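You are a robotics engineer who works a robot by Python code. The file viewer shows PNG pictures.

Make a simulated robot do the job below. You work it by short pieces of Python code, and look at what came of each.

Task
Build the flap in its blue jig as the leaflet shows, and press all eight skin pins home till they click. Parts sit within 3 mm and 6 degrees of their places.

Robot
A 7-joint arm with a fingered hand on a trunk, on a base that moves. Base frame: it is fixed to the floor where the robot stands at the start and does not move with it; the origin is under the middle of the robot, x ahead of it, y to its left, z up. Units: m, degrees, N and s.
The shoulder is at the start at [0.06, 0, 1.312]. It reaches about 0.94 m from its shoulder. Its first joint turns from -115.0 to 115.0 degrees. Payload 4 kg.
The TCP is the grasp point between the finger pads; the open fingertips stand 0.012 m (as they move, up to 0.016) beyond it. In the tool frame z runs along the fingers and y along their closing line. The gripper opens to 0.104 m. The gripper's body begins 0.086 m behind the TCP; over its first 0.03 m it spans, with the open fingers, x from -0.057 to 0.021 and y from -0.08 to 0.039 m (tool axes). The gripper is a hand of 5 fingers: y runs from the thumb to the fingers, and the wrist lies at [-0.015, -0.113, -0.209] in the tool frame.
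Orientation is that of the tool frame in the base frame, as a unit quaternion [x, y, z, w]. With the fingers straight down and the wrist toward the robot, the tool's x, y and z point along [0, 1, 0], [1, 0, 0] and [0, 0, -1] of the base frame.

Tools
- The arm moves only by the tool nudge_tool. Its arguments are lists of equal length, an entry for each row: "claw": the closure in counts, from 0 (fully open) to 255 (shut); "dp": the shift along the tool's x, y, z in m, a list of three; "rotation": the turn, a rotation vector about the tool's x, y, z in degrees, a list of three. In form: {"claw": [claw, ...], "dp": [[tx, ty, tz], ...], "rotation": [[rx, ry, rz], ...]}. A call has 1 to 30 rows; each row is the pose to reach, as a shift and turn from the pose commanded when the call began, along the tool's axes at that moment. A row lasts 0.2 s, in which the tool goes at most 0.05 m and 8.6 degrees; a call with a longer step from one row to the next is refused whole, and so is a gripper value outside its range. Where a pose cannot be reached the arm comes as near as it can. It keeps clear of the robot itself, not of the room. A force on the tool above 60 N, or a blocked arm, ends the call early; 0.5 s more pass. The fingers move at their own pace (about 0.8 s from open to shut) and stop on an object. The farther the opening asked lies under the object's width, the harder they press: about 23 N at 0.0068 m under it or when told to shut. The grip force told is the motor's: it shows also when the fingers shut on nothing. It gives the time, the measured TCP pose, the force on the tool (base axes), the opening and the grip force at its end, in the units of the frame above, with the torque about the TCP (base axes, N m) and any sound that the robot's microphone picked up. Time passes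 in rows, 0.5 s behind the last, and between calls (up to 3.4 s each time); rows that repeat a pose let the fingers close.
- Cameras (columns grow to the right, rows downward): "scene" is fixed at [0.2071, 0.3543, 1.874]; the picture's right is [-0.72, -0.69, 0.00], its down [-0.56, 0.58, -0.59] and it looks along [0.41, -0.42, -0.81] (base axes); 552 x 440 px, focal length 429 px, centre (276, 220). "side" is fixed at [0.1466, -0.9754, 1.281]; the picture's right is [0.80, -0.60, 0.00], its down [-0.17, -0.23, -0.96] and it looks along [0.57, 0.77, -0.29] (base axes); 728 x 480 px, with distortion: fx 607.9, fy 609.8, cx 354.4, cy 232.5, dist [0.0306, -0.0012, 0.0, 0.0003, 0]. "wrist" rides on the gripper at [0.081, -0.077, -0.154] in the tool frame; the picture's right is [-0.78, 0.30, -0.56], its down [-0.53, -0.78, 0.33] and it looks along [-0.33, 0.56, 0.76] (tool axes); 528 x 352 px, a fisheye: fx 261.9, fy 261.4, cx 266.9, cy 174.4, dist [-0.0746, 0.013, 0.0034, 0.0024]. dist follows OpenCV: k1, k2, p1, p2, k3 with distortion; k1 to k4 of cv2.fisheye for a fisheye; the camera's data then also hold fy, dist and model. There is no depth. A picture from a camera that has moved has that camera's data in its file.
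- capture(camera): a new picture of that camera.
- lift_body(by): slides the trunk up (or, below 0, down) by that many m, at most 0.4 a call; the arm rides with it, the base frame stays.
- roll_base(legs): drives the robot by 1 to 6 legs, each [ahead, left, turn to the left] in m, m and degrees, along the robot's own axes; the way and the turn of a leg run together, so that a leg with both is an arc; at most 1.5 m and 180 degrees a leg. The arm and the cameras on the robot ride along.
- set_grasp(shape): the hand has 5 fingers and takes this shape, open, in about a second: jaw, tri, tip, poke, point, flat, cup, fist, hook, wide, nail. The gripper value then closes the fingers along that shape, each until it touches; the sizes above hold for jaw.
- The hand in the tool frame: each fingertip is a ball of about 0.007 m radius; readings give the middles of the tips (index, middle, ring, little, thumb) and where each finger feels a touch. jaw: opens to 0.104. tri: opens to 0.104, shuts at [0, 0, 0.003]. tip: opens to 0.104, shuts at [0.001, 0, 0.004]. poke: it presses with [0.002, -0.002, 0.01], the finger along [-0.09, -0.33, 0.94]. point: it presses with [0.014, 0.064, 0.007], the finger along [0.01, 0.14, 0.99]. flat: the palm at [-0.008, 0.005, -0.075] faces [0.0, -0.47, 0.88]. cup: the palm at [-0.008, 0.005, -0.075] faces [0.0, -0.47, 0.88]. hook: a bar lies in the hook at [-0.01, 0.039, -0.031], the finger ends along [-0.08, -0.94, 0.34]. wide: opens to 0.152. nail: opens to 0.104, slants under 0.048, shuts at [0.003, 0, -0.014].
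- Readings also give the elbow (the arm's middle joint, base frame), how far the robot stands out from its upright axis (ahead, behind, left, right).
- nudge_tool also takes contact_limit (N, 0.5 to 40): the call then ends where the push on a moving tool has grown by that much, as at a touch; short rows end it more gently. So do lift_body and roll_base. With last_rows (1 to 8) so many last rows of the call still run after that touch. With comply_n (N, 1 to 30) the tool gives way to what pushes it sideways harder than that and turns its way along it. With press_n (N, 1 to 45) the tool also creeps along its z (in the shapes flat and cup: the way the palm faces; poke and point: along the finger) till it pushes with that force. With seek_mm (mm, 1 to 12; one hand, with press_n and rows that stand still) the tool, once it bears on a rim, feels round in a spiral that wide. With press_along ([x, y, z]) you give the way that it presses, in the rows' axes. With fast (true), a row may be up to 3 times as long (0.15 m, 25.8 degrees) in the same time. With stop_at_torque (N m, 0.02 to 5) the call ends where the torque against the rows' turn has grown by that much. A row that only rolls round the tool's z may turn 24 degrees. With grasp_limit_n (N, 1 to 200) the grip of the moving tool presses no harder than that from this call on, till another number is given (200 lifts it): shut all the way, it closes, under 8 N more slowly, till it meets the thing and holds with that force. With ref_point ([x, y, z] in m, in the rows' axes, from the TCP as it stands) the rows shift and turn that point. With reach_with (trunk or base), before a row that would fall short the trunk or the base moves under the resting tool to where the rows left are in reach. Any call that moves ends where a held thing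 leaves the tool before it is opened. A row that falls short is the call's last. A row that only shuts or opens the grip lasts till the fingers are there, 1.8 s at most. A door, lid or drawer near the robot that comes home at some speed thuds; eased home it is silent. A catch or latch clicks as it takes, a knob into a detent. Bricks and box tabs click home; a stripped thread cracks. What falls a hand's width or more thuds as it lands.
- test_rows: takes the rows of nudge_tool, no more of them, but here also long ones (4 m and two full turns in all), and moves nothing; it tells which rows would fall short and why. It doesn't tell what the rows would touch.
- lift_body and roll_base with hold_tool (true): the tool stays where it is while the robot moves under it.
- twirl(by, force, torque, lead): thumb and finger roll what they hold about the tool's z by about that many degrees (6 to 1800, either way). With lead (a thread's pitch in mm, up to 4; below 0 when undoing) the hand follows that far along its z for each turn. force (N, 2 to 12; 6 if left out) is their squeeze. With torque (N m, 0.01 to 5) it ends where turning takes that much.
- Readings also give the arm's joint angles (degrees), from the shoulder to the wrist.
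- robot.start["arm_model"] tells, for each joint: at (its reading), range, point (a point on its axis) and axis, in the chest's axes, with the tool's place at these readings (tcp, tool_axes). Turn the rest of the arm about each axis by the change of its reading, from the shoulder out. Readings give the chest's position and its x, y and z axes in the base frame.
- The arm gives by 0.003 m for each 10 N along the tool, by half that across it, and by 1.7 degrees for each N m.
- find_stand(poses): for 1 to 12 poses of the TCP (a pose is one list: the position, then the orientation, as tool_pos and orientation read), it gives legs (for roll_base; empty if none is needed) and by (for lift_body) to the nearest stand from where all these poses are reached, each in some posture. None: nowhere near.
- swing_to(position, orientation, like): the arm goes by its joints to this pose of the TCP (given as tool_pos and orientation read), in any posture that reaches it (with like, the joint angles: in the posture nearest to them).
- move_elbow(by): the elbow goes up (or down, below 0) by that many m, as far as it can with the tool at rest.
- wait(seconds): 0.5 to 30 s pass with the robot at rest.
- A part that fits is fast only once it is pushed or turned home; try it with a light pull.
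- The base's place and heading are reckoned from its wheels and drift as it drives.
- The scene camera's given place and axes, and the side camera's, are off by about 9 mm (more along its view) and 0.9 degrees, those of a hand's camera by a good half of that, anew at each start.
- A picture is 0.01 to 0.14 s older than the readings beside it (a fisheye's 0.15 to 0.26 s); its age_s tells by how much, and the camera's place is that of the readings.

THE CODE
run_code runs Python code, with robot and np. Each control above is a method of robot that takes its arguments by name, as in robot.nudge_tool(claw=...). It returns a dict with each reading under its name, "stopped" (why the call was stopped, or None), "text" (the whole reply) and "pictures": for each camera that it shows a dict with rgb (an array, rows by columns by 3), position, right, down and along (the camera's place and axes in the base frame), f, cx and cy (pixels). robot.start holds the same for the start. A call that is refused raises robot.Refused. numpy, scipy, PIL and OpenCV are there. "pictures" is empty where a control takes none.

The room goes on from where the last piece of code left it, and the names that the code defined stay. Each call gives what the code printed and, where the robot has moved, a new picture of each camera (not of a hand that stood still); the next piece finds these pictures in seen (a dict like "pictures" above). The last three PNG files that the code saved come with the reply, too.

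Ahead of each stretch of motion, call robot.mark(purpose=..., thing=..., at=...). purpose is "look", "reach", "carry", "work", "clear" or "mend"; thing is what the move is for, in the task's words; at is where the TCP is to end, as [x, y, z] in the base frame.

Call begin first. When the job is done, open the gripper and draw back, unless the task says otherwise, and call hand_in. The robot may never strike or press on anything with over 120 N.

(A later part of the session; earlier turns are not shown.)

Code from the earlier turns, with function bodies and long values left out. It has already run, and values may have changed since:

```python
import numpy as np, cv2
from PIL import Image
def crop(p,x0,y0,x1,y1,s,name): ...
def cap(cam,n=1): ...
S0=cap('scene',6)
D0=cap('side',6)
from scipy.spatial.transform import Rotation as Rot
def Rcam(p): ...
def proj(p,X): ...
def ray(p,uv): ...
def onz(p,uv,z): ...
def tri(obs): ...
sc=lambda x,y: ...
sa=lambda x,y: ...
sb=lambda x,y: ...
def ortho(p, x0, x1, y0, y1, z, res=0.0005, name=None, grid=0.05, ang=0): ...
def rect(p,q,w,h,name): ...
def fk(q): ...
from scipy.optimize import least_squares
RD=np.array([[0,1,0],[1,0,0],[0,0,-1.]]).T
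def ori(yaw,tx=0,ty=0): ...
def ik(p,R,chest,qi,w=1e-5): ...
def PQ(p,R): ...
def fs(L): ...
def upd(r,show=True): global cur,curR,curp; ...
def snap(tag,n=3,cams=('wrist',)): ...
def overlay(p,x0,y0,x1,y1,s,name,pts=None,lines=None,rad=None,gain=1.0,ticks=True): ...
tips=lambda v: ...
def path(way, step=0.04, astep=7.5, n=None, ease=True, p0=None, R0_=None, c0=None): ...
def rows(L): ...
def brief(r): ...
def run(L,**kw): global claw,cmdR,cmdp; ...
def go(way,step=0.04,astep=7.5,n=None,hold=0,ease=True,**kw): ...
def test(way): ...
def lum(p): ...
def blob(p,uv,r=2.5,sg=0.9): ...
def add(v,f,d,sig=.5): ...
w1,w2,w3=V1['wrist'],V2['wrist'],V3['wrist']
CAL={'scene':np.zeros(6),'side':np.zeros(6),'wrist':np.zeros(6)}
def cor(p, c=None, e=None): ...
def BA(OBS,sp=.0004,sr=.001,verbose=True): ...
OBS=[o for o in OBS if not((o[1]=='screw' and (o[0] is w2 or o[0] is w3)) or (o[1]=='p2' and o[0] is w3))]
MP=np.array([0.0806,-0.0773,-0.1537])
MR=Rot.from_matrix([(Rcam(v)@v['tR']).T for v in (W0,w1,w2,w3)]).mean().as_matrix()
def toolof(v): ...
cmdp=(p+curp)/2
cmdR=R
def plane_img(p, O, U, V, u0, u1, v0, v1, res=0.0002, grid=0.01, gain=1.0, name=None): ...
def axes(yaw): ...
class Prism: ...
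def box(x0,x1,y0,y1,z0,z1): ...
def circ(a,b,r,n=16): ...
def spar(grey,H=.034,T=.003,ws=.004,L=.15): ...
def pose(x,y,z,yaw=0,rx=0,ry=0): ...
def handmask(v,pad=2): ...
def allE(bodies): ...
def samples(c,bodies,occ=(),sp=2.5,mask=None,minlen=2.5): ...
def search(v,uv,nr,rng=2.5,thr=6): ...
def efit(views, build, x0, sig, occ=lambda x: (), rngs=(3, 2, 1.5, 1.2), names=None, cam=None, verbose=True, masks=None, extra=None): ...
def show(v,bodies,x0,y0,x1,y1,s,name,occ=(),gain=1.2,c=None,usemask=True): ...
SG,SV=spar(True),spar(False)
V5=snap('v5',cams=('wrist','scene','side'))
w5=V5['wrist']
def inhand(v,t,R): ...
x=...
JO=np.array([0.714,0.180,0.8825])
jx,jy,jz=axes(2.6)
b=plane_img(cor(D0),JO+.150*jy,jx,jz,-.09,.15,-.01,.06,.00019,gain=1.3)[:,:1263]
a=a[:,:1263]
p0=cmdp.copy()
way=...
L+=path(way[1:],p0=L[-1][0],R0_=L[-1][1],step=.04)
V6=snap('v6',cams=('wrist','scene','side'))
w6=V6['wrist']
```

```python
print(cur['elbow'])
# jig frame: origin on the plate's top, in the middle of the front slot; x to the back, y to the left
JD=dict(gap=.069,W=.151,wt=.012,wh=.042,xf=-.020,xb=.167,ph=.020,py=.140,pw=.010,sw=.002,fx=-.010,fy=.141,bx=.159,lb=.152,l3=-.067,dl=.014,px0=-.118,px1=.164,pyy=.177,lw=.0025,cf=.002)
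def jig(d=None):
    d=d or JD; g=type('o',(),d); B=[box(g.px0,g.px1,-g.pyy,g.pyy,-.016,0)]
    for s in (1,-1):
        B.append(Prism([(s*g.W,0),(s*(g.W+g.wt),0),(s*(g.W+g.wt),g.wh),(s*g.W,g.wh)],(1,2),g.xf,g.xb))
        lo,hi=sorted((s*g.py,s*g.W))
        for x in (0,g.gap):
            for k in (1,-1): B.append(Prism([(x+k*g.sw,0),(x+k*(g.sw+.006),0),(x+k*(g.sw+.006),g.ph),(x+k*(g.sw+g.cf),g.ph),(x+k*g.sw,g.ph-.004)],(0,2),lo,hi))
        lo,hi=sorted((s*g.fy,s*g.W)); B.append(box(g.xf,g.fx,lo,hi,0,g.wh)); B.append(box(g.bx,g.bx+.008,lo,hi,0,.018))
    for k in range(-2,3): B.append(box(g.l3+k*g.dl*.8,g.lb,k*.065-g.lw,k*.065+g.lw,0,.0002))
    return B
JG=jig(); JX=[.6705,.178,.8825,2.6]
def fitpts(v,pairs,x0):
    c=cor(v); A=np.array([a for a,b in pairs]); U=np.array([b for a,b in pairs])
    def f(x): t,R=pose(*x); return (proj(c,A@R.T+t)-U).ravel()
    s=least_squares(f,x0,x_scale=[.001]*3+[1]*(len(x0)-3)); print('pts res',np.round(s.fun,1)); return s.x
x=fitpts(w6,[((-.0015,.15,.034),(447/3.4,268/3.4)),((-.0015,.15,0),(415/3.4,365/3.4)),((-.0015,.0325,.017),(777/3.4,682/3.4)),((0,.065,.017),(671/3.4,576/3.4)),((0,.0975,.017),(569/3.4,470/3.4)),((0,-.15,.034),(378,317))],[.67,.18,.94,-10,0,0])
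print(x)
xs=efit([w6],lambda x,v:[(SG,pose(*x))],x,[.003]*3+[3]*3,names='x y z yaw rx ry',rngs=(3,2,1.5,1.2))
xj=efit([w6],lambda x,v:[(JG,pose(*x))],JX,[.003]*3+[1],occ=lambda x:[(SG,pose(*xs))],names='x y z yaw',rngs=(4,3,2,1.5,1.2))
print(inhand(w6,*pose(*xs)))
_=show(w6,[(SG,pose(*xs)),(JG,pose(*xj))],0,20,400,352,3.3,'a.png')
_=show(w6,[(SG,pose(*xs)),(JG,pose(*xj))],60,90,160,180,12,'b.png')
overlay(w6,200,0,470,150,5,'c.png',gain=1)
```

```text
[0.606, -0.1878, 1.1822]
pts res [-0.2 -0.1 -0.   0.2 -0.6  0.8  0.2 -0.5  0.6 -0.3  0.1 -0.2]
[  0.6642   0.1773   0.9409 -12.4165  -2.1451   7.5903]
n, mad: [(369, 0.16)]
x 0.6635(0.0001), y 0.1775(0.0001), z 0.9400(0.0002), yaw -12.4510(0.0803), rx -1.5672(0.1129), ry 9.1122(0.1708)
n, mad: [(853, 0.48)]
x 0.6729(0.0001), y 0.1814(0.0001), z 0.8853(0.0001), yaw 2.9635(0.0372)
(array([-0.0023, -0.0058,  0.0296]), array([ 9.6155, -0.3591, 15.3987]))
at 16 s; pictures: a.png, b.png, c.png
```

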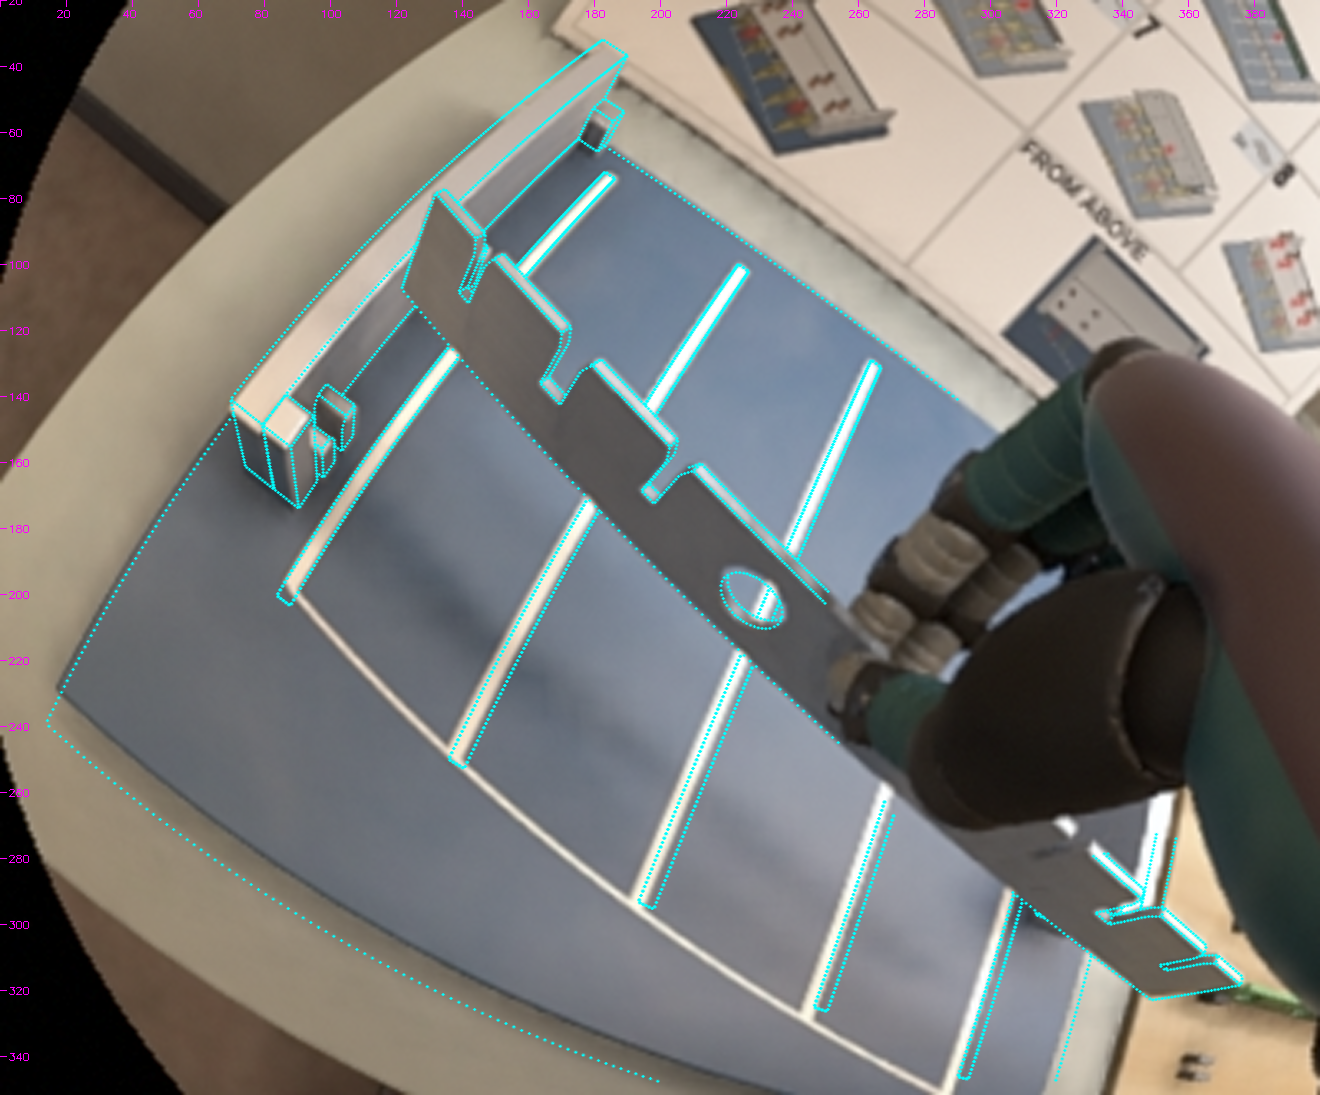

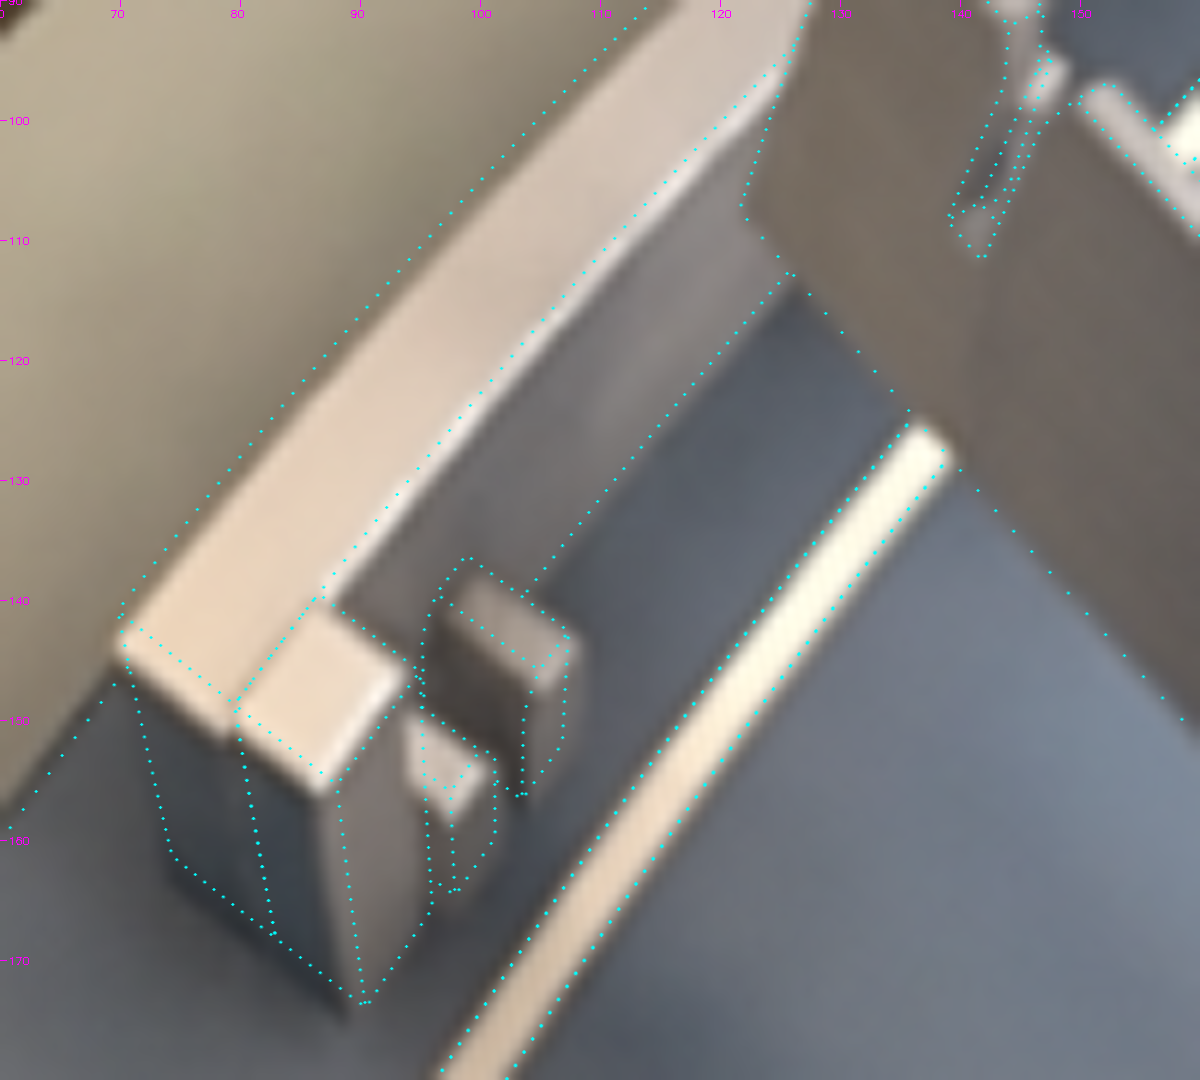

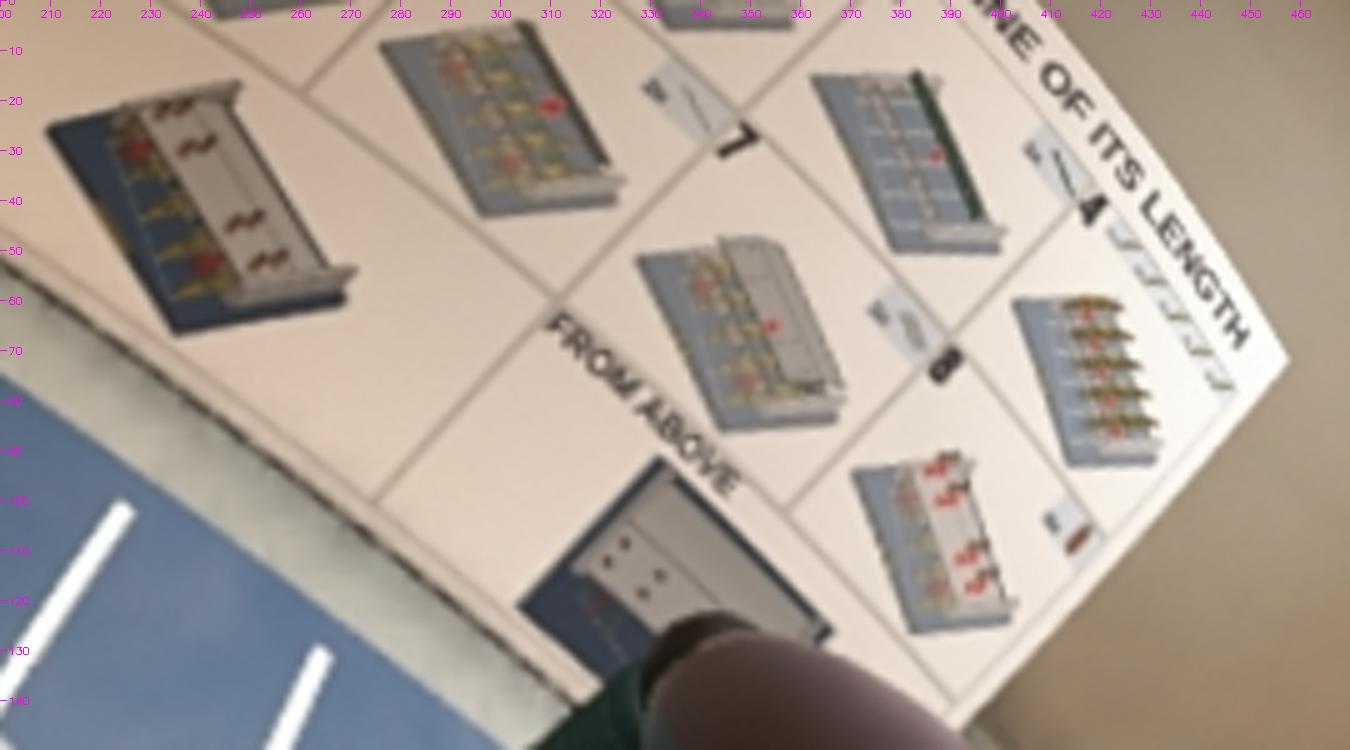

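```python
add(w6,lambda x,y:(x/3.4,y/3.4),dict(l1f=(300,671),l2f=(470,848),l3f=(657,1001),l1b=(631,252),l2b=(766,345),l3b=(899,443),jFL=(59,777)))
add(w6,lambda x,y:(x/3.3,20+y/3.3),dict(l4f=(807,1017)))
add(w6,lambda x,y:(200+x/5,y/5),dict(leafTR=(1290,360)))
PT=BA(OBS,sp=.0006)
for k in ('l1f','l2f','l3f','l4f','l5f','l1b','l2b','l3b','jFL','jFR','wRf','wRb'): print(k,PT[k])
JD.update(l3=-.068,dl=.0172,lb=.154,px0=-.111,lw=.0022,xf=-.021,py=.139,wh=.042)
keys='gap W wt wh xf xb ph py fx fy bx lb l3 px0 px1 pyy lw cf'.split()
def jb(x,v): d=dict(JD); d.update(zip(keys,x[4:4+len(keys)])); return [(jig(d),pose(*x[:4]))]
def jfit(views,x0,rngs=(2.5,1.5,1.2)):
    n=4+len(keys); ws=[v for v in views]
    def cam(x,v): i=[k for k,w in enumerate(ws) if w is v][0]; return cor(v,e=v.get('e',np.zeros(6))+x[n+6*i:n+6*i+6])
    x=efit(views,jb,np.r_[x0,[JD[k] for k in keys],np.zeros(6*len(ws))],[.002]*3+[.5]+[.002]*len(keys)+([.0005]*3+[.001]*3)*len(ws),names='x y z yaw '+' '.join(keys),cam=cam,rngs=rngs)
    print((x[n:].reshape(-1,6)*[1e3,1e3,1e3,57,57,57]).round(2)); return x,cam
def maskbody(v,bodies,pad=2):
    m=handmask(v); c=cor(v)
    for B,(t,R) in bodies:
        for p in B:
            for w in (p.lo,p.hi):
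                A=p.lift(p.prof,w); A=np.concatenate([np.linspace(a,b,8) for a,b in zip(A,np.roll(A,-1,0))]); k=np.zeros_like(m)
                cv2.fillPoly(k,[proj(c,A@R.T+t).astype(np.int32)],1); m|=cv2.dilate(k,np.ones((2*pad+1,2*pad+1),np.uint8))
    return m
xs=efit([w6],lambda x,v:[(SG,pose(*x))],xs,[.003]*3+[3]*3,names='x y z yaw rx ry',rngs=(3,2,1.5,1.2))
w6['mask']=maskbody(w6,[(SG,pose(*xs))])
m=(PT['l3f']+PT['l3b'])/2
x,cam=jfit([w6,w3,S0,D0],[PT['l3f'][0]+.068,PT['l3f'][1]+.003,PT['l3f'][2],2.6])
_=show(w6,jb(x,0),0,20,400,352,3.3,'a.png',c=cam(x,w6))
_=show(w6,jb(x,0),60,90,160,180,12,'b.png',c=cam(x,w6))
```

```text
v1 [-0.0091 -0.1685  0.0359] [ 0.0154  0.0098 -0.0638]
v2 [-0.1309  0.4483  0.1927] [0.01   0.0423 0.0304]
v3 [ 0.2526  0.1602 -0.1642] [ 0.0124 -0.0613  0.017 ]
v6 [-0.0879 -0.4667 -0.1324] [-0.0321  0.0036  0.0163]
scene [ -4.8882   0.2445 -20.3508] [-0.4018 -0.0316 -0.0238]
side [ 6.3012  8.4933 -3.6469] [-0.2428  0.1815  0.1538]
wrist [-0.3488  0.5924  1.7096] [ 0.1889 -0.0733  0.1572]
wrist v1 rms 0.22 []
scene None rms 0.25 []
wrist v2 rms 0.25 []
wrist v3 rms 0.33 []
side None rms 0.17 []
wrist v6 rms 0.14 []
l1f [0.6273 0.3098 0.8798]
l2f [0.6161 0.2436 0.8805]
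l3f [0.6052 0.1782 0.8804]
l4f [0.5941 0.1127 0.8802]
l5f [0.582  0.0479 0.8805]
l1b [0.8208 0.3176 0.8808]
l2b [0.8233 0.2531 0.8817]
l3b [0.827  0.1887 0.881 ]
jFL [0.5555 0.3553 0.8795]
jFR [ 0.5717 -0.0016  0.8778]
wRf [0.6577 0.0187 0.9221]
wRb [0.8465 0.0277 0.9219]
n, mad: [(369, 0.16)]
x 0.6636(0.0001), y 0.1770(0.0001), z 0.9390(0.0002), yaw -12.4167(0.0803), rx -1.5617(0.1129), ry 9.1202(0.1708)
n, mad: [(1271, 0.14), (533, 0.12), (1143, 0.08), (882, 0.27)]
x 0.6723(0.0005), y 0.1813(0.0004), z 0.8803(0.0004), yaw 2.4471(0.0347), gap 0.0690(0.0004), W 0.1507(0.0001), wt 0.0118(0.0001), wh 0.0414(0.0001), xf -0.0219(0.0003), xb 0.1674(0.0005), ph 0.0204(0.0007), py 0.1388(0.0003), fx -0.0097(0.0005), fy 0.1413(0.0002), bx 0.1567(0.0006), lb 0.1561(0.0005), l3 -0.0689(0.0004), px0 -0.1100(0.0003), px1 0.1688(0.0003), pyy 0.1802(0.0001), lw 0.0026(0.0000), cf 0.0017(0.0002)
[[ 0.32 -0.16 -0.08 -0.01  0.04 -0.04]
 [ 0.07 -0.07 -0.65 -0.09  0.01 -0.01]
 [-0.49 -0.09  0.37 -0.04  0.02  0.03]
 [ 0.15  0.31  0.37  0.01  0.02 -0.02]]
at 16 s; pictures: a.png, b.png
```

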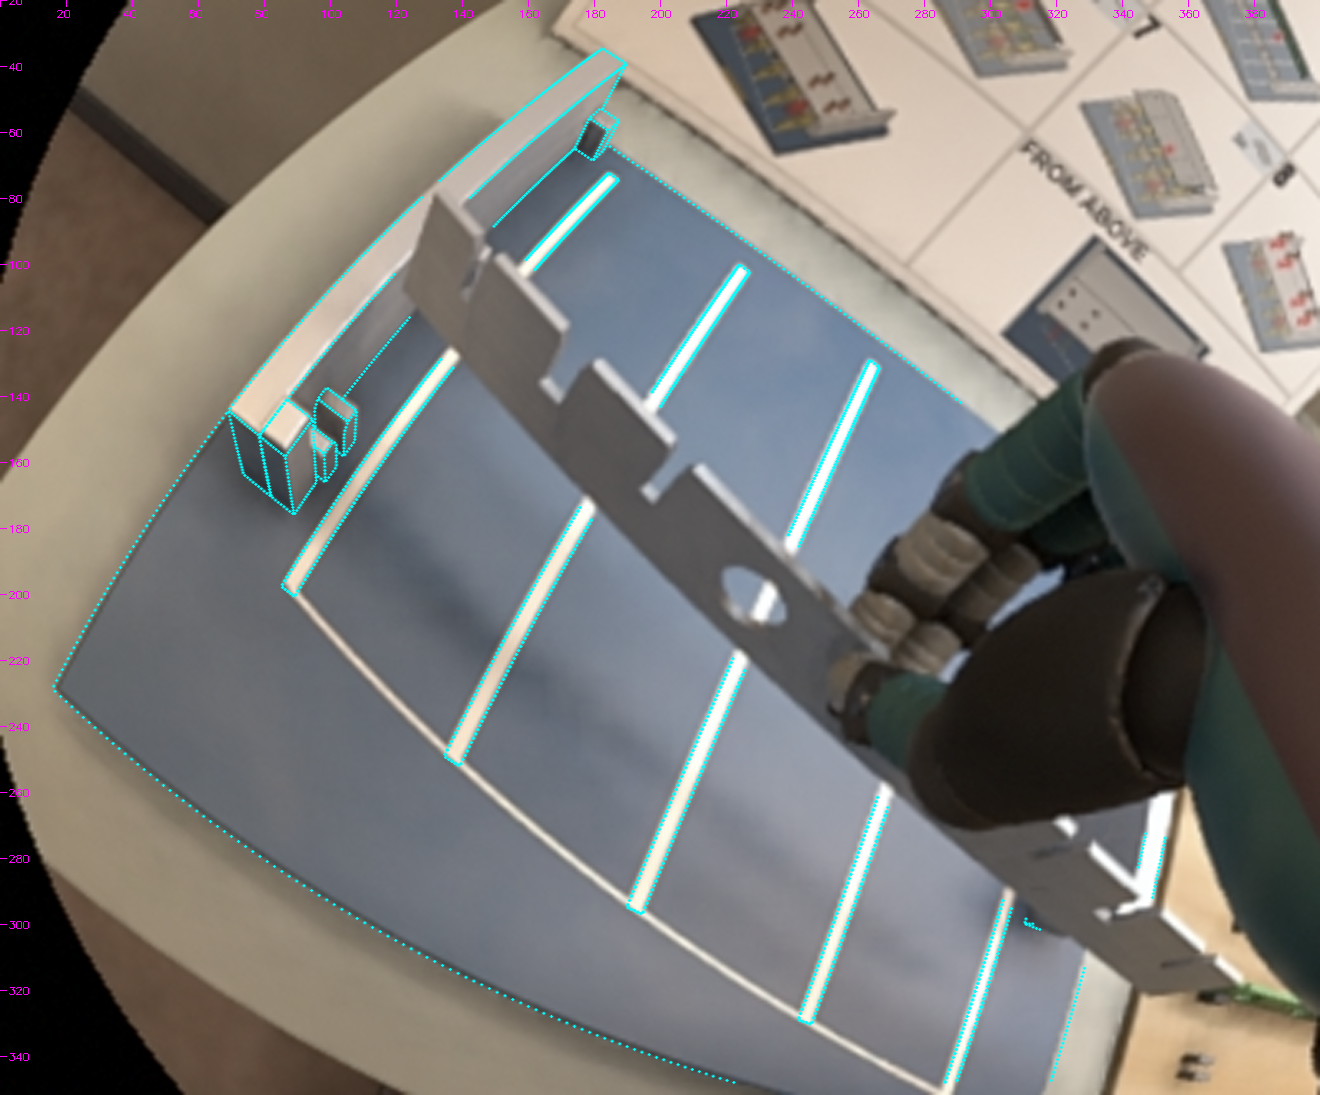

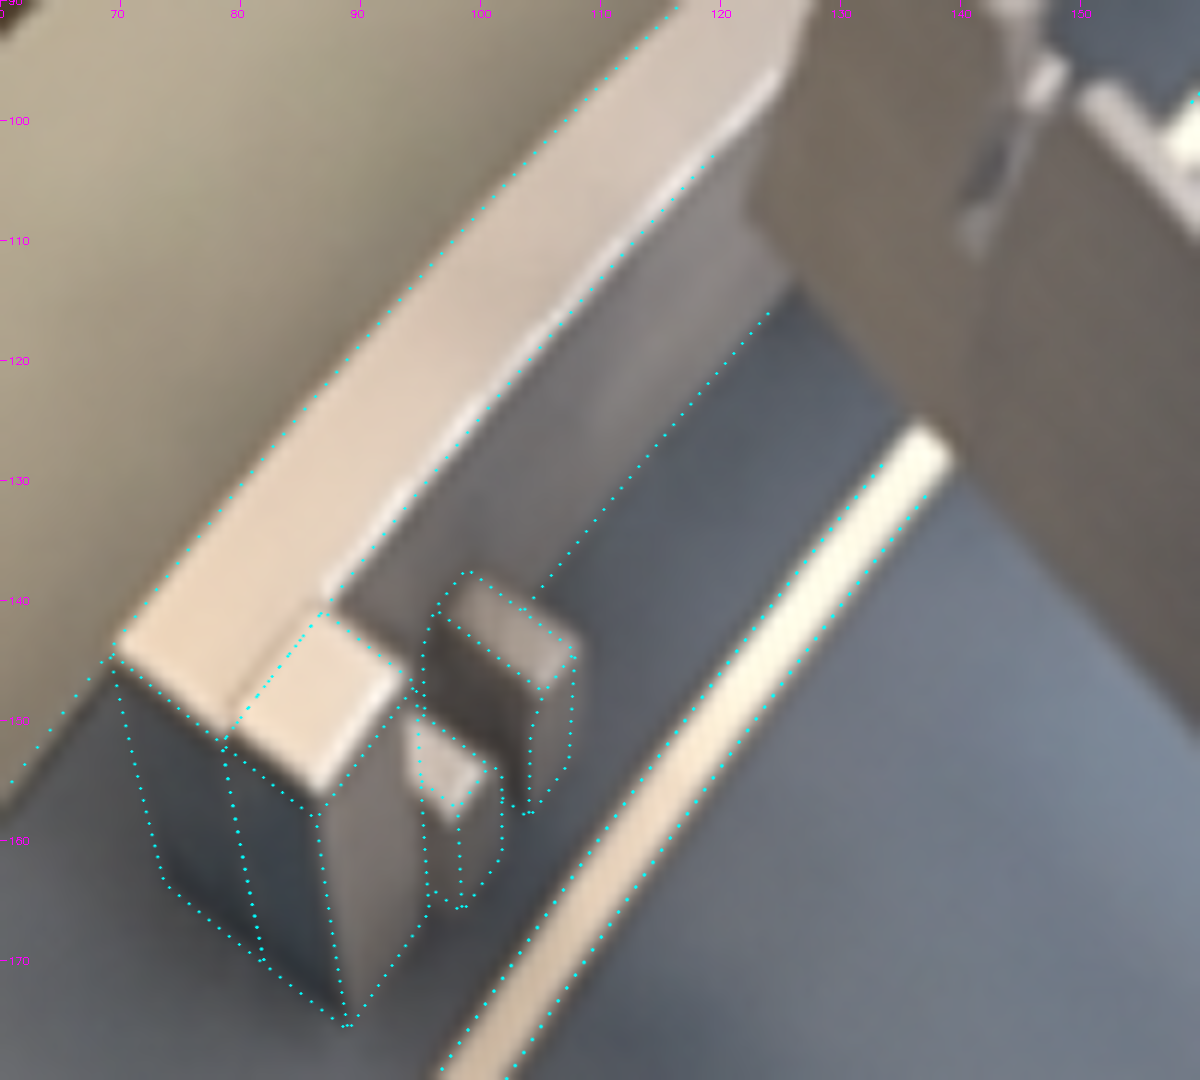

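```python
JD.update(zip(keys,x[4:4+len(keys)])); JG=jig(); JX=np.array(x[:4])
def jfit1(v,held=(),x0=None,extra_b=(),rngs=(3,2,1.5,1.2),full=False):
    if held: v['mask']=maskbody(v,held)
    x0=JX if x0 is None else x0
    def b(x,v):
        t,R=pose(*x); return [(JG,(t,R))]+[(B,(t+R@a,R@Q)) for B,(a,Q) in extra_b]
    x=efit([v],b,np.r_[x0[:4],0,0],[.002]*3+[.4,.15,.15],names='jx jy jz jyaw rx ry',rngs=rngs)
    v.pop('mask',None); return x
def rel(J,Pp):
    t=J[1].T@(Pp[0]-J[0]); e=Rot.from_matrix(J[1].T@Pp[1]).as_euler('ZYX',degrees=True)
    print('in jig frame: mm',np.round(t*1e3,2),'yaw,ry,rx',np.round(e,2)); return t,e
def comp(A,B): return (A[0]+A[1]@B[0],A[1]@B[1])
def inv(A): return (-A[1].T@A[0],A[1].T)
DEL=np.array([-.003,.0024,-.0015])   # true camera place minus given one, tool axes (estimate)
def tool_true(v):
    # tool pose in the frame in which things are measured by picture v
    c=cor(v); R=Rcam(c).T@Rot.from_rotvec(-CAL['wrist'][3:]).as_matrix()@MR.T
    return (c['position']-R@(MP+DEL),R)
def aim(v,part,target):
    T=tool_true(v); N=comp(target,comp(inv(part),T))
    return cmdp+N[0]-T[0], N[1]@T[1].T@cmdR
def carried(v0,part,v1): return comp(tool_true(v1),comp(inv(tool_true(v0)),part))
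def tox(Pp): e=Rot.from_matrix(Pp[1]).as_euler('ZYX',degrees=True); return np.r_[Pp[0],e[0],e[2],e[1]]
xj=jfit1(w6,[(SG,pose(*xs))]); J=pose(*xj); rel(J,pose(*xs))
p,R=aim(w6,pose(*xs),comp(J,pose(0,0,.047)))
print(p,Rot.from_matrix(R@RD.T).as_euler('ZYX',degrees=True)); test([(p,R),(p-[0,0,.047],R)])
go([(p,R)],step=.01,astep=4,hold=1)
V7=snap('v7',cams=('wrist','scene','side')); w7=V7['wrist']
xs0=tox(carried(w6,pose(*xs),w7)); print(xs0)
xs=efit([w7],lambda x,v:[(SG,pose(*x))],xs0,[.003]*3+[3]*3,names='x y z yaw rx ry',rngs=(4,3,2,1.5,1.2))
xj=jfit1(w7,[(SG,pose(*xs))]); J=pose(*xj); rel(J,pose(*xs)); print(inhand(w7,*pose(*xs)))
_=show(w7,[(SG,pose(*xs)),(JG,J)],0,20,400,352,3.3,'a.png')
```

```text
n, mad: [(1274, 0.15)]
jx 0.6721(0.0001), jy 0.1816(0.0000), jz 0.8804(0.0001), jyaw 2.4928(0.0228), rx -0.0195(0.0492), ry -0.0955(0.0487)
in jig frame: mm [-8.67 -4.27 58.64] yaw,ry,rx [-14.91   9.22  -1.57]
[0.6768 0.1844 0.9605] [17.4609 -9.2998 -0.8992]
every row is in reach
fingertips at the last pose, as now bent (base frame): [[0.68, 0.189, 0.91], [0.681, 0.176, 0.909], [0.684, 0.159, 0.912], [0.689, 0.145, 0.925], [0.669, 0.182, 0.91]]
t 17.5 pos [0.6725 0.1846 0.9598] pos-cmd mm [-4.3  0.2 -0.7] rot-cmd [-0.14 -0.02  0.31] F [-0.2, -0.4, -0.3] T [0.0, -0.01, 0.02] open 0.003 grip 22.8 q [11.4, 108.7, 74.8, 109.4, 20.3, -81.4, -89.3] stopped None
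   > touch: [[0.0071, 0.0042, 0.0016], [-0.01, 0.0022, 0.0032], [-0.0271, 0.0002, 0.0003], -, [-0.0024, 0.0011, 0.0016]]
   > joints allow a turn about the tool's z of: [20.0, -70.0]
[ 0.6715  0.1805  0.9295  2.3484 -0.2336  0.189 ]
n, mad: [(94, 0.41)]
x 0.6706(0.0003), y 0.1818(0.0002), z 0.9318(0.0004), yaw 2.3953(0.1669), rx 0.0544(0.2104), ry -1.4718(0.4734)
n, mad: [(1116, 0.18)]
jx 0.6729(0.0001), jy 0.1803(0.0000), jz 0.8800(0.0001), jyaw 3.1518(0.0247), rx -0.1821(0.0457), ry -0.0643(0.0577)
in jig frame: mm [-2.18  1.45 51.82] yaw,ry,rx [-0.76 -1.41  0.24]
(array([-0.0008, -0.0058,  0.0281]), array([ 7.9319, -0.2547, 15.3466]))
at 18 s; pictures: scene, wrist, side, a.png
```

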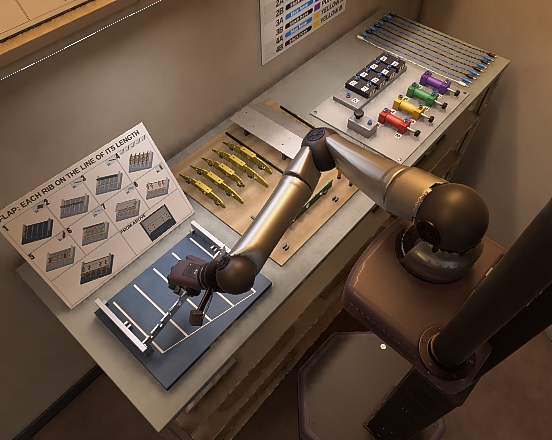

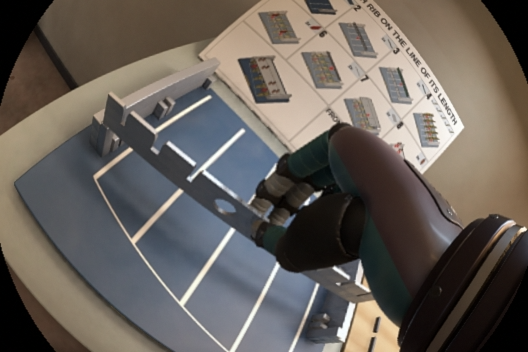

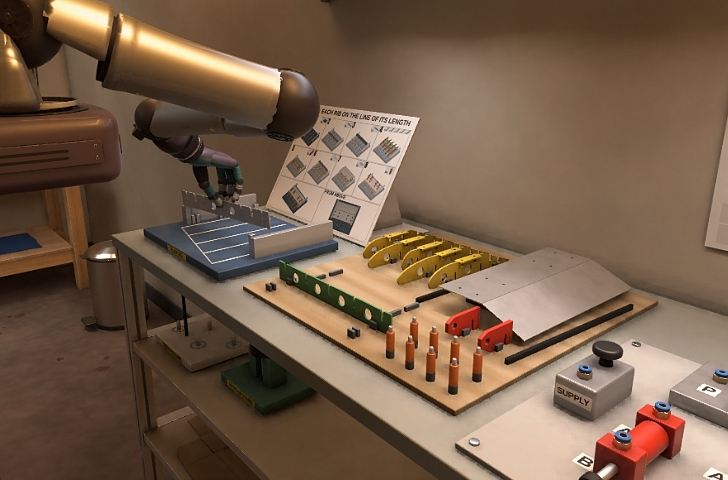

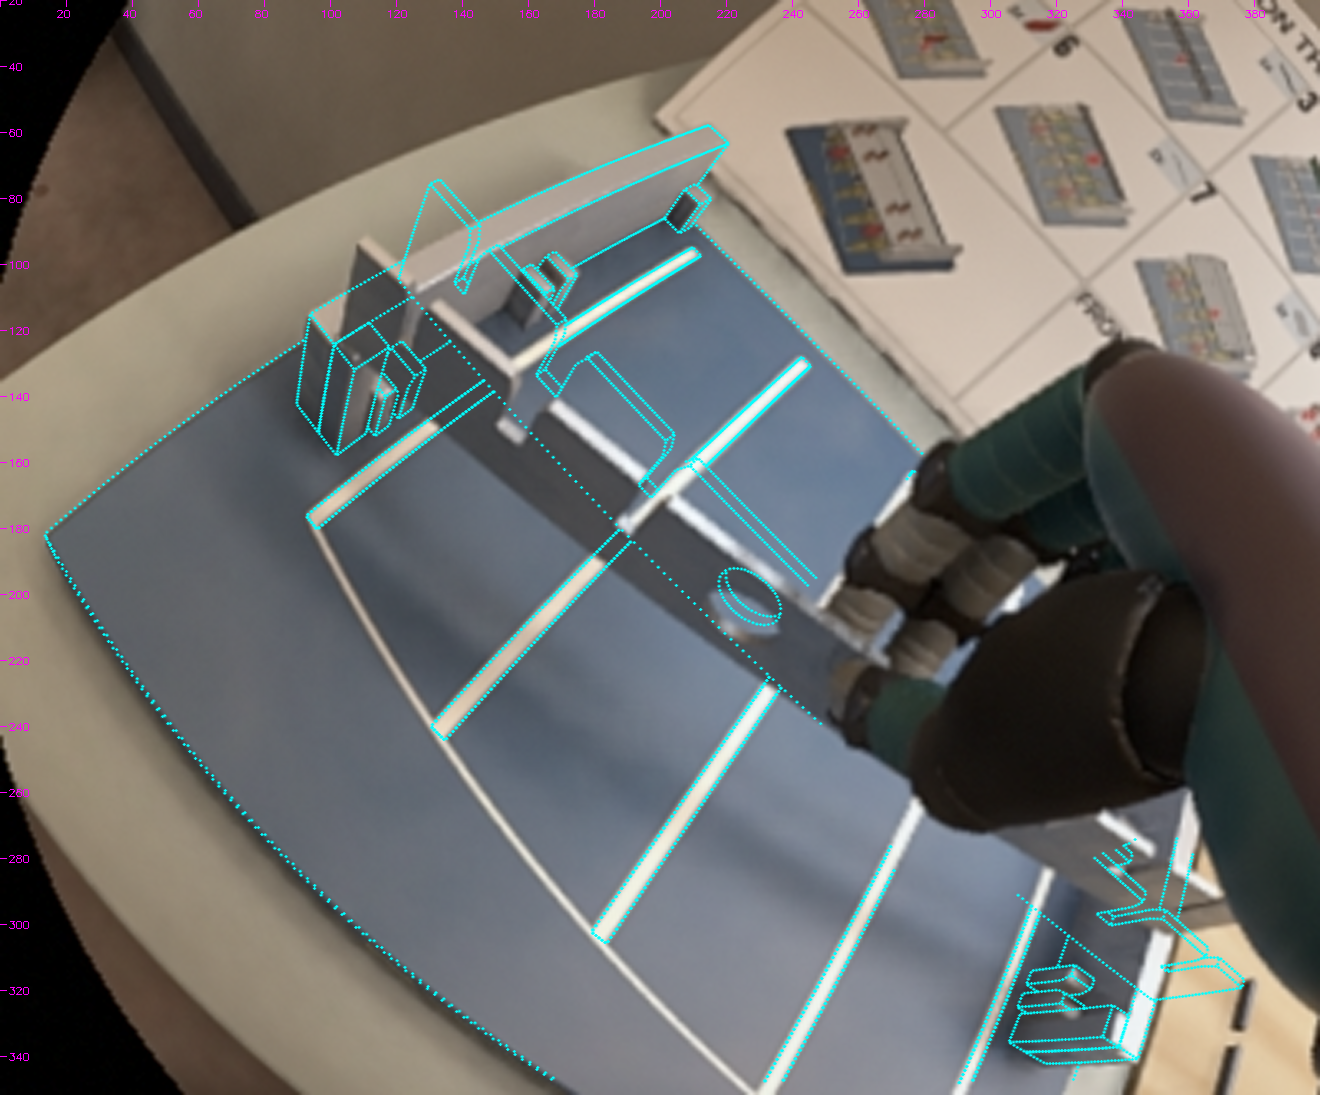

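```python
w7b=snap('v7b'); print(w7b['position'],w7['position'],np.abs(w7b['rgb'].astype(float)-w7['rgb']).mean(), cur['fingertips'])
f33=lambda x,y:(x/3.3,20+y/3.3)
x=fitpts(w7,[((-.0015,.15,.034),f33(358,243)),((-.0015,.15,0),f33(343,330)),((-.0015,.0325,.017),f33(743,617)),((0,.065,.017),f33(625,523)),((0,.0975,.017),f33(511,431)),((0,-.0975,.017),f33(1115,870))],[.67,.18,.93,12,0,0])
xs=efit([w7b],lambda x,v:[(SG,pose(*x))],x,[.003]*3+[3]*3,names='x y z yaw rx ry',rngs=(3,2,1.5,1.2))
xj=jfit1(w7b,[(SG,pose(*xs))],rngs=(6,4,3,2,1.5,1.2)); J=pose(*xj); rel(J,pose(*xs)); print(inhand(w7b,*pose(*xs)))
_=show(w7b,[(SG,pose(*xs)),(JG,J)],0,20,400,352,3.3,'a.png')
overlay(w7b,220,140,340,280,8,'b.png',gain=1.6)
overlay(V7['side'],170,140,290,260,9,'c.png',gain=1.5)
```

```text
[0.5496 0.2321 1.098 ] [0.5496 0.2321 1.098 ] 4.934738005050505 [[0.0067, 0.0081, 0.003], [-0.0105, 0.0065, 0.004], [-0.0283, 0.0051, 0.0016], [-0.043, 0.0068, -0.012], [-0.0022, -0.0045, 0.001]]
pts res [-0.6 -0.1 -0.   0.7 -0.6  0.4  0.6 -0.2  0.7 -0.8 -0.1  0.1]
n, mad: [(338, 0.18)]
x 0.6725(0.0001), y 0.1801(0.0001), z 0.9289(0.0002), yaw 11.4602(0.0674), rx -0.5000(0.1076), ry -2.4509(0.1661)
n, mad: [(1212, 0.18)]
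jx 0.6729(0.0001), jy 0.1803(0.0000), jz 0.8800(0.0001), jyaw 3.1625(0.0240), rx -0.1923(0.0424), ry -0.0589(0.0563)
in jig frame: mm [-0.36 -0.34 48.92] yaw,ry,rx [ 8.29 -2.42 -0.3 ]
(array([-0.0029, -0.0049,  0.0312]), array([ 6.9372, -0.004 ,  6.2845]))
at 18 s; pictures: a.png, b.png, c.png
```

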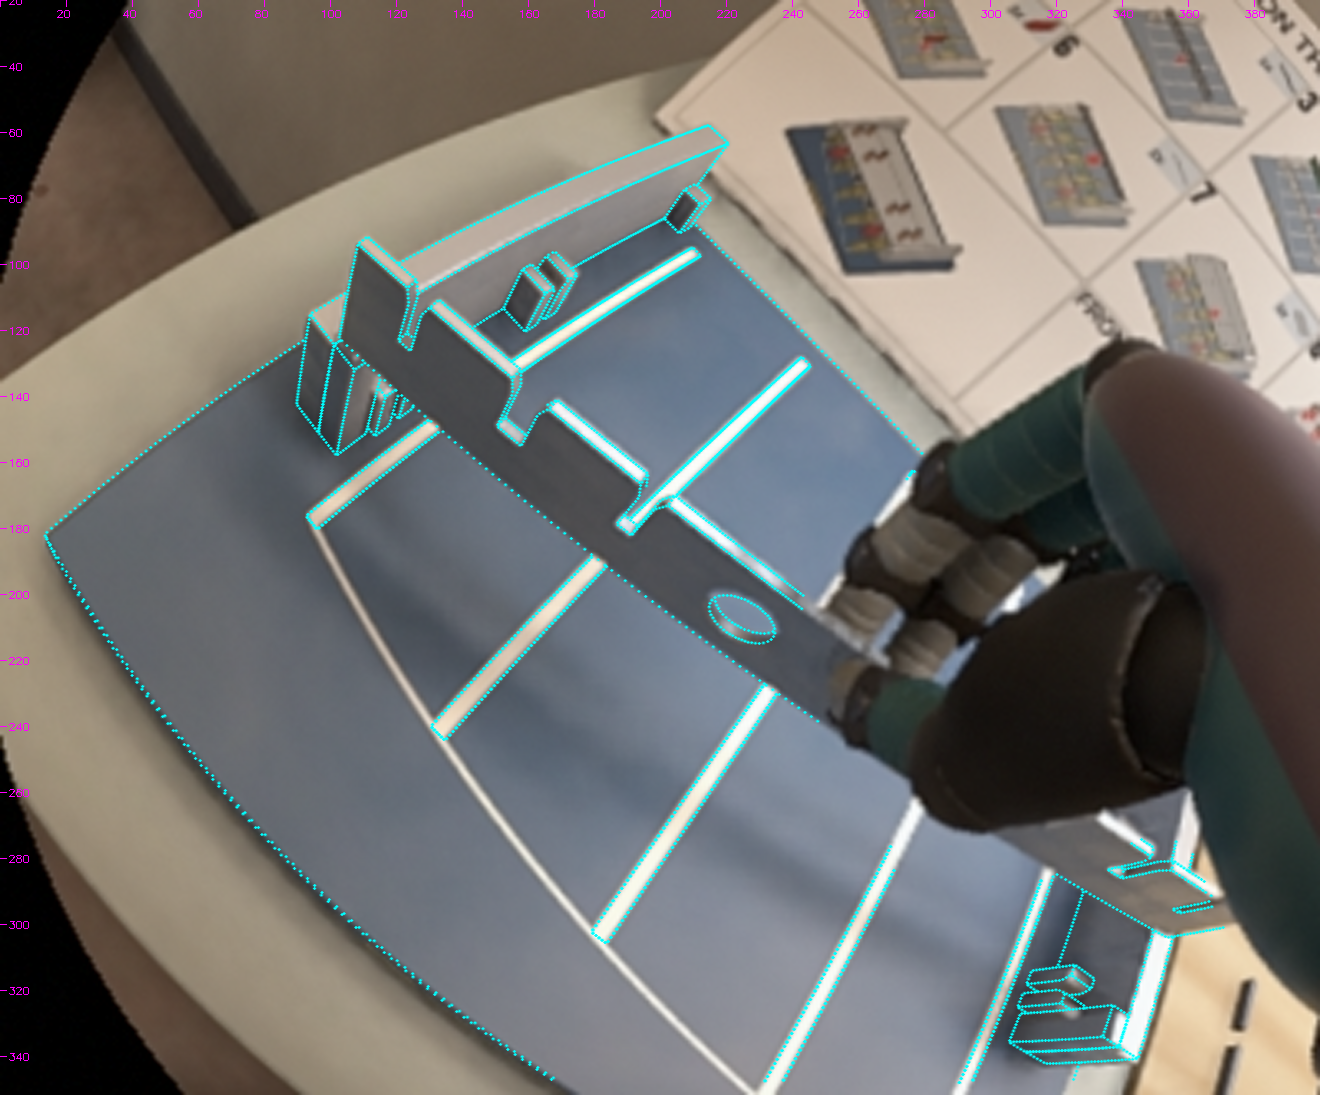

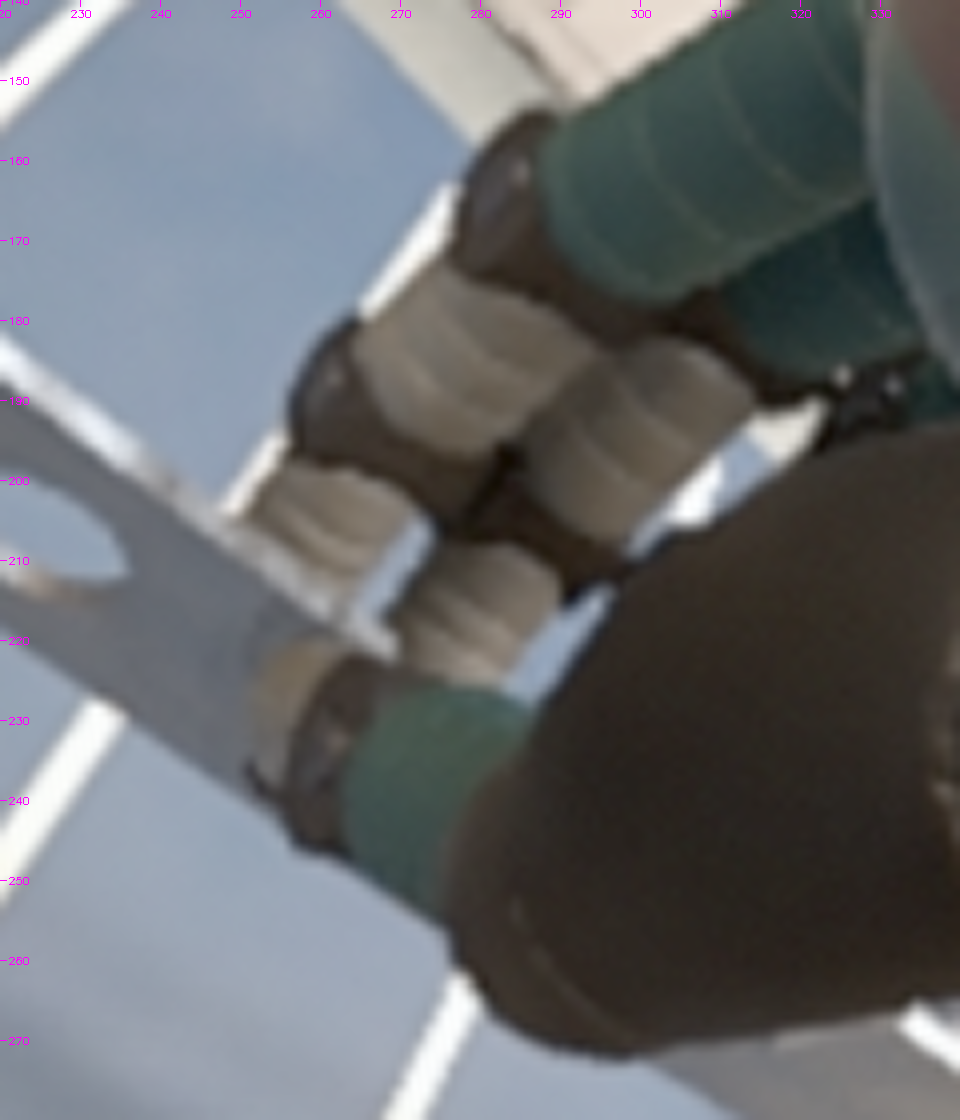

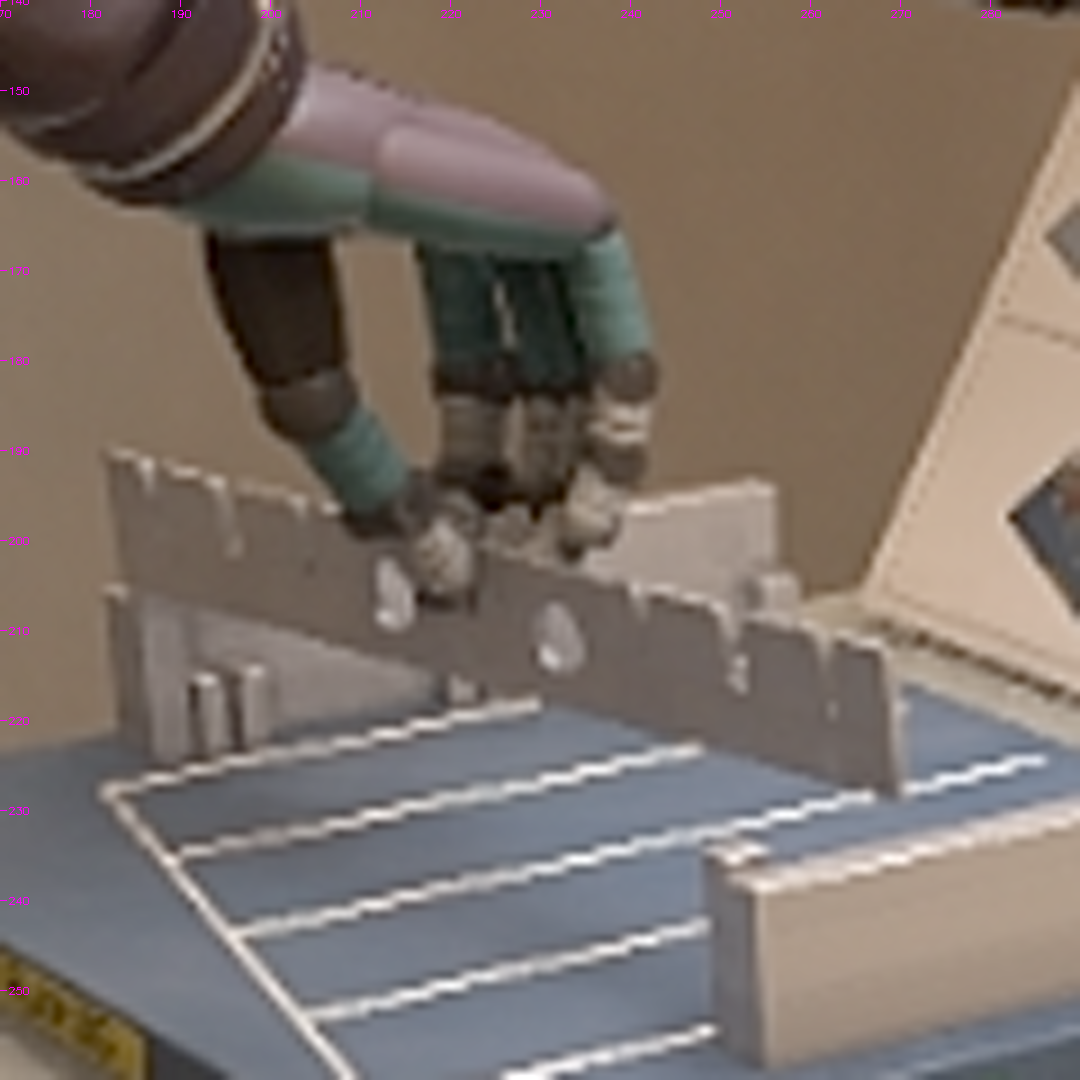

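```python
def jfit1(v,held=(),x0=None,extra_b=(),rngs=(3,2,1.5,1.2),tilt=.5):
    if held: v['mask']=maskbody(v,held)
    x0=np.r_[JX,0,0] if x0 is None else np.r_[x0,0,0][:6]
    def b(x,v):
        t,R=pose(*x); return [(JG,(t,R))]+[(B,(t+R@a,R@Q)) for B,(a,Q) in extra_b]
    x=efit([v],b,x0,[.002]*3+[.5,tilt,tilt],names='jx jy jz jyaw rx ry',rngs=rngs)
    v.pop('mask',None); return x
x=fitpts(w7b,[((JD['l3']+2*.01376,.13,0),f33(314,520)),((JD['l3']+.01376,.065,0),f33(440,732)),((JD['l3'],0,0),f33(600,937)),((JD['lb'],.13,0),f33(697,251)),((JD['lb'],.065,0),f33(806,361)),((JD['px0'],JD['pyy'],0),f33(46,536)),((JD['xf'],-.1625,.0414),f33(1133,1058))],np.r_[JX,0,0]); print(x)
xj=jfit1(w7b,[(SG,pose(*xs))],x0=x)
r=robot.wait(seconds=1.0); upd(r,False); brief(r); print(cur['fingertips'])
w8=snap('v8'); print(toolof(w8)[0],toolof(w7)[0])
xs=efit([w8],lambda x,v:[(SG,pose(*x))],xs,[.003]*3+[3]*3,names='x y z yaw rx ry',rngs=(5,3,2,1.5,1.2))
xj=jfit1(w8,[(SG,pose(*xs))],x0=xj); J=pose(*xj); rel(J,pose(*xs)); print(inhand(w8,*pose(*xs)))
_=show(w8,[(SG,pose(*xs)),(JG,J)],0,20,400,352,3.3,'a.png')
```

```text
pts res [-0.1  0.8 -0.1  0.4 -0.1 -0.2  0.1 -0.1  0.1 -0.   0.  -0.6  0.1 -0.3]
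[ 0.6737  0.18    0.8789  3.2469  0.2833 -0.2037]
n, mad: [(1211, 0.18)]
jx 0.6729(0.0001), jy 0.1803(0.0000), jz 0.8800(0.0001), jyaw 3.1724(0.0240), rx -0.2268(0.0437), ry -0.1003(0.0602)
t 18.5 pos [0.6729 0.1845 0.9603] pos-cmd mm [-3.9  0.1 -0.2] rot-cmd [-0.14 -0.02  0.31] F [0.1, -0.5, -0.6] T [-0.02, 0.04, -0.02] open 0.003 grip 22.7 q [11.5, 108.6, 74.9, 109.4, 20.4, -81.4, -89.4] stopped None
   > mean force: [0.16, -0.03, -0.68]
   > touch: [[0.0082, 0.0041, 0.0021], [-0.0096, 0.0023, 0.0026], [-0.0268, 0.0004, 0.0008], -, [-0.0023, 0.0001, 0.0024]]
[[0.0067, 0.0081, 0.003], [-0.0105, 0.0065, 0.004], [-0.0283, 0.0051, 0.0016], [-0.043, 0.0068, -0.012], [-0.0009, -0.0049, 0.0008]]
[0.6713 0.1833 0.9595] [0.6713 0.1834 0.9605]
n, mad: [(340, 0.17)]
x 0.6724(0.0001), y 0.1803(0.0001), z 0.9278(0.0002), yaw 11.1567(0.0664), rx -0.4169(0.1062), ry -2.3167(0.1653)
n, mad: [(1227, 0.18)]
jx 0.6722(0.0001), jy 0.1798(0.0000), jz 0.8790(0.0001), jyaw 2.6457(0.0241), rx -0.2585(0.0430), ry 0.1087(0.0591)
in jig frame: mm [ 0.13  0.18 48.79] yaw,ry,rx [ 8.5  -2.46 -0.18]
(array([-0.0027, -0.0049,  0.0313]), array([6.9524, 0.0076, 6.5149]))
at 19 s; pictures: scene, wrist, side, a.png
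```

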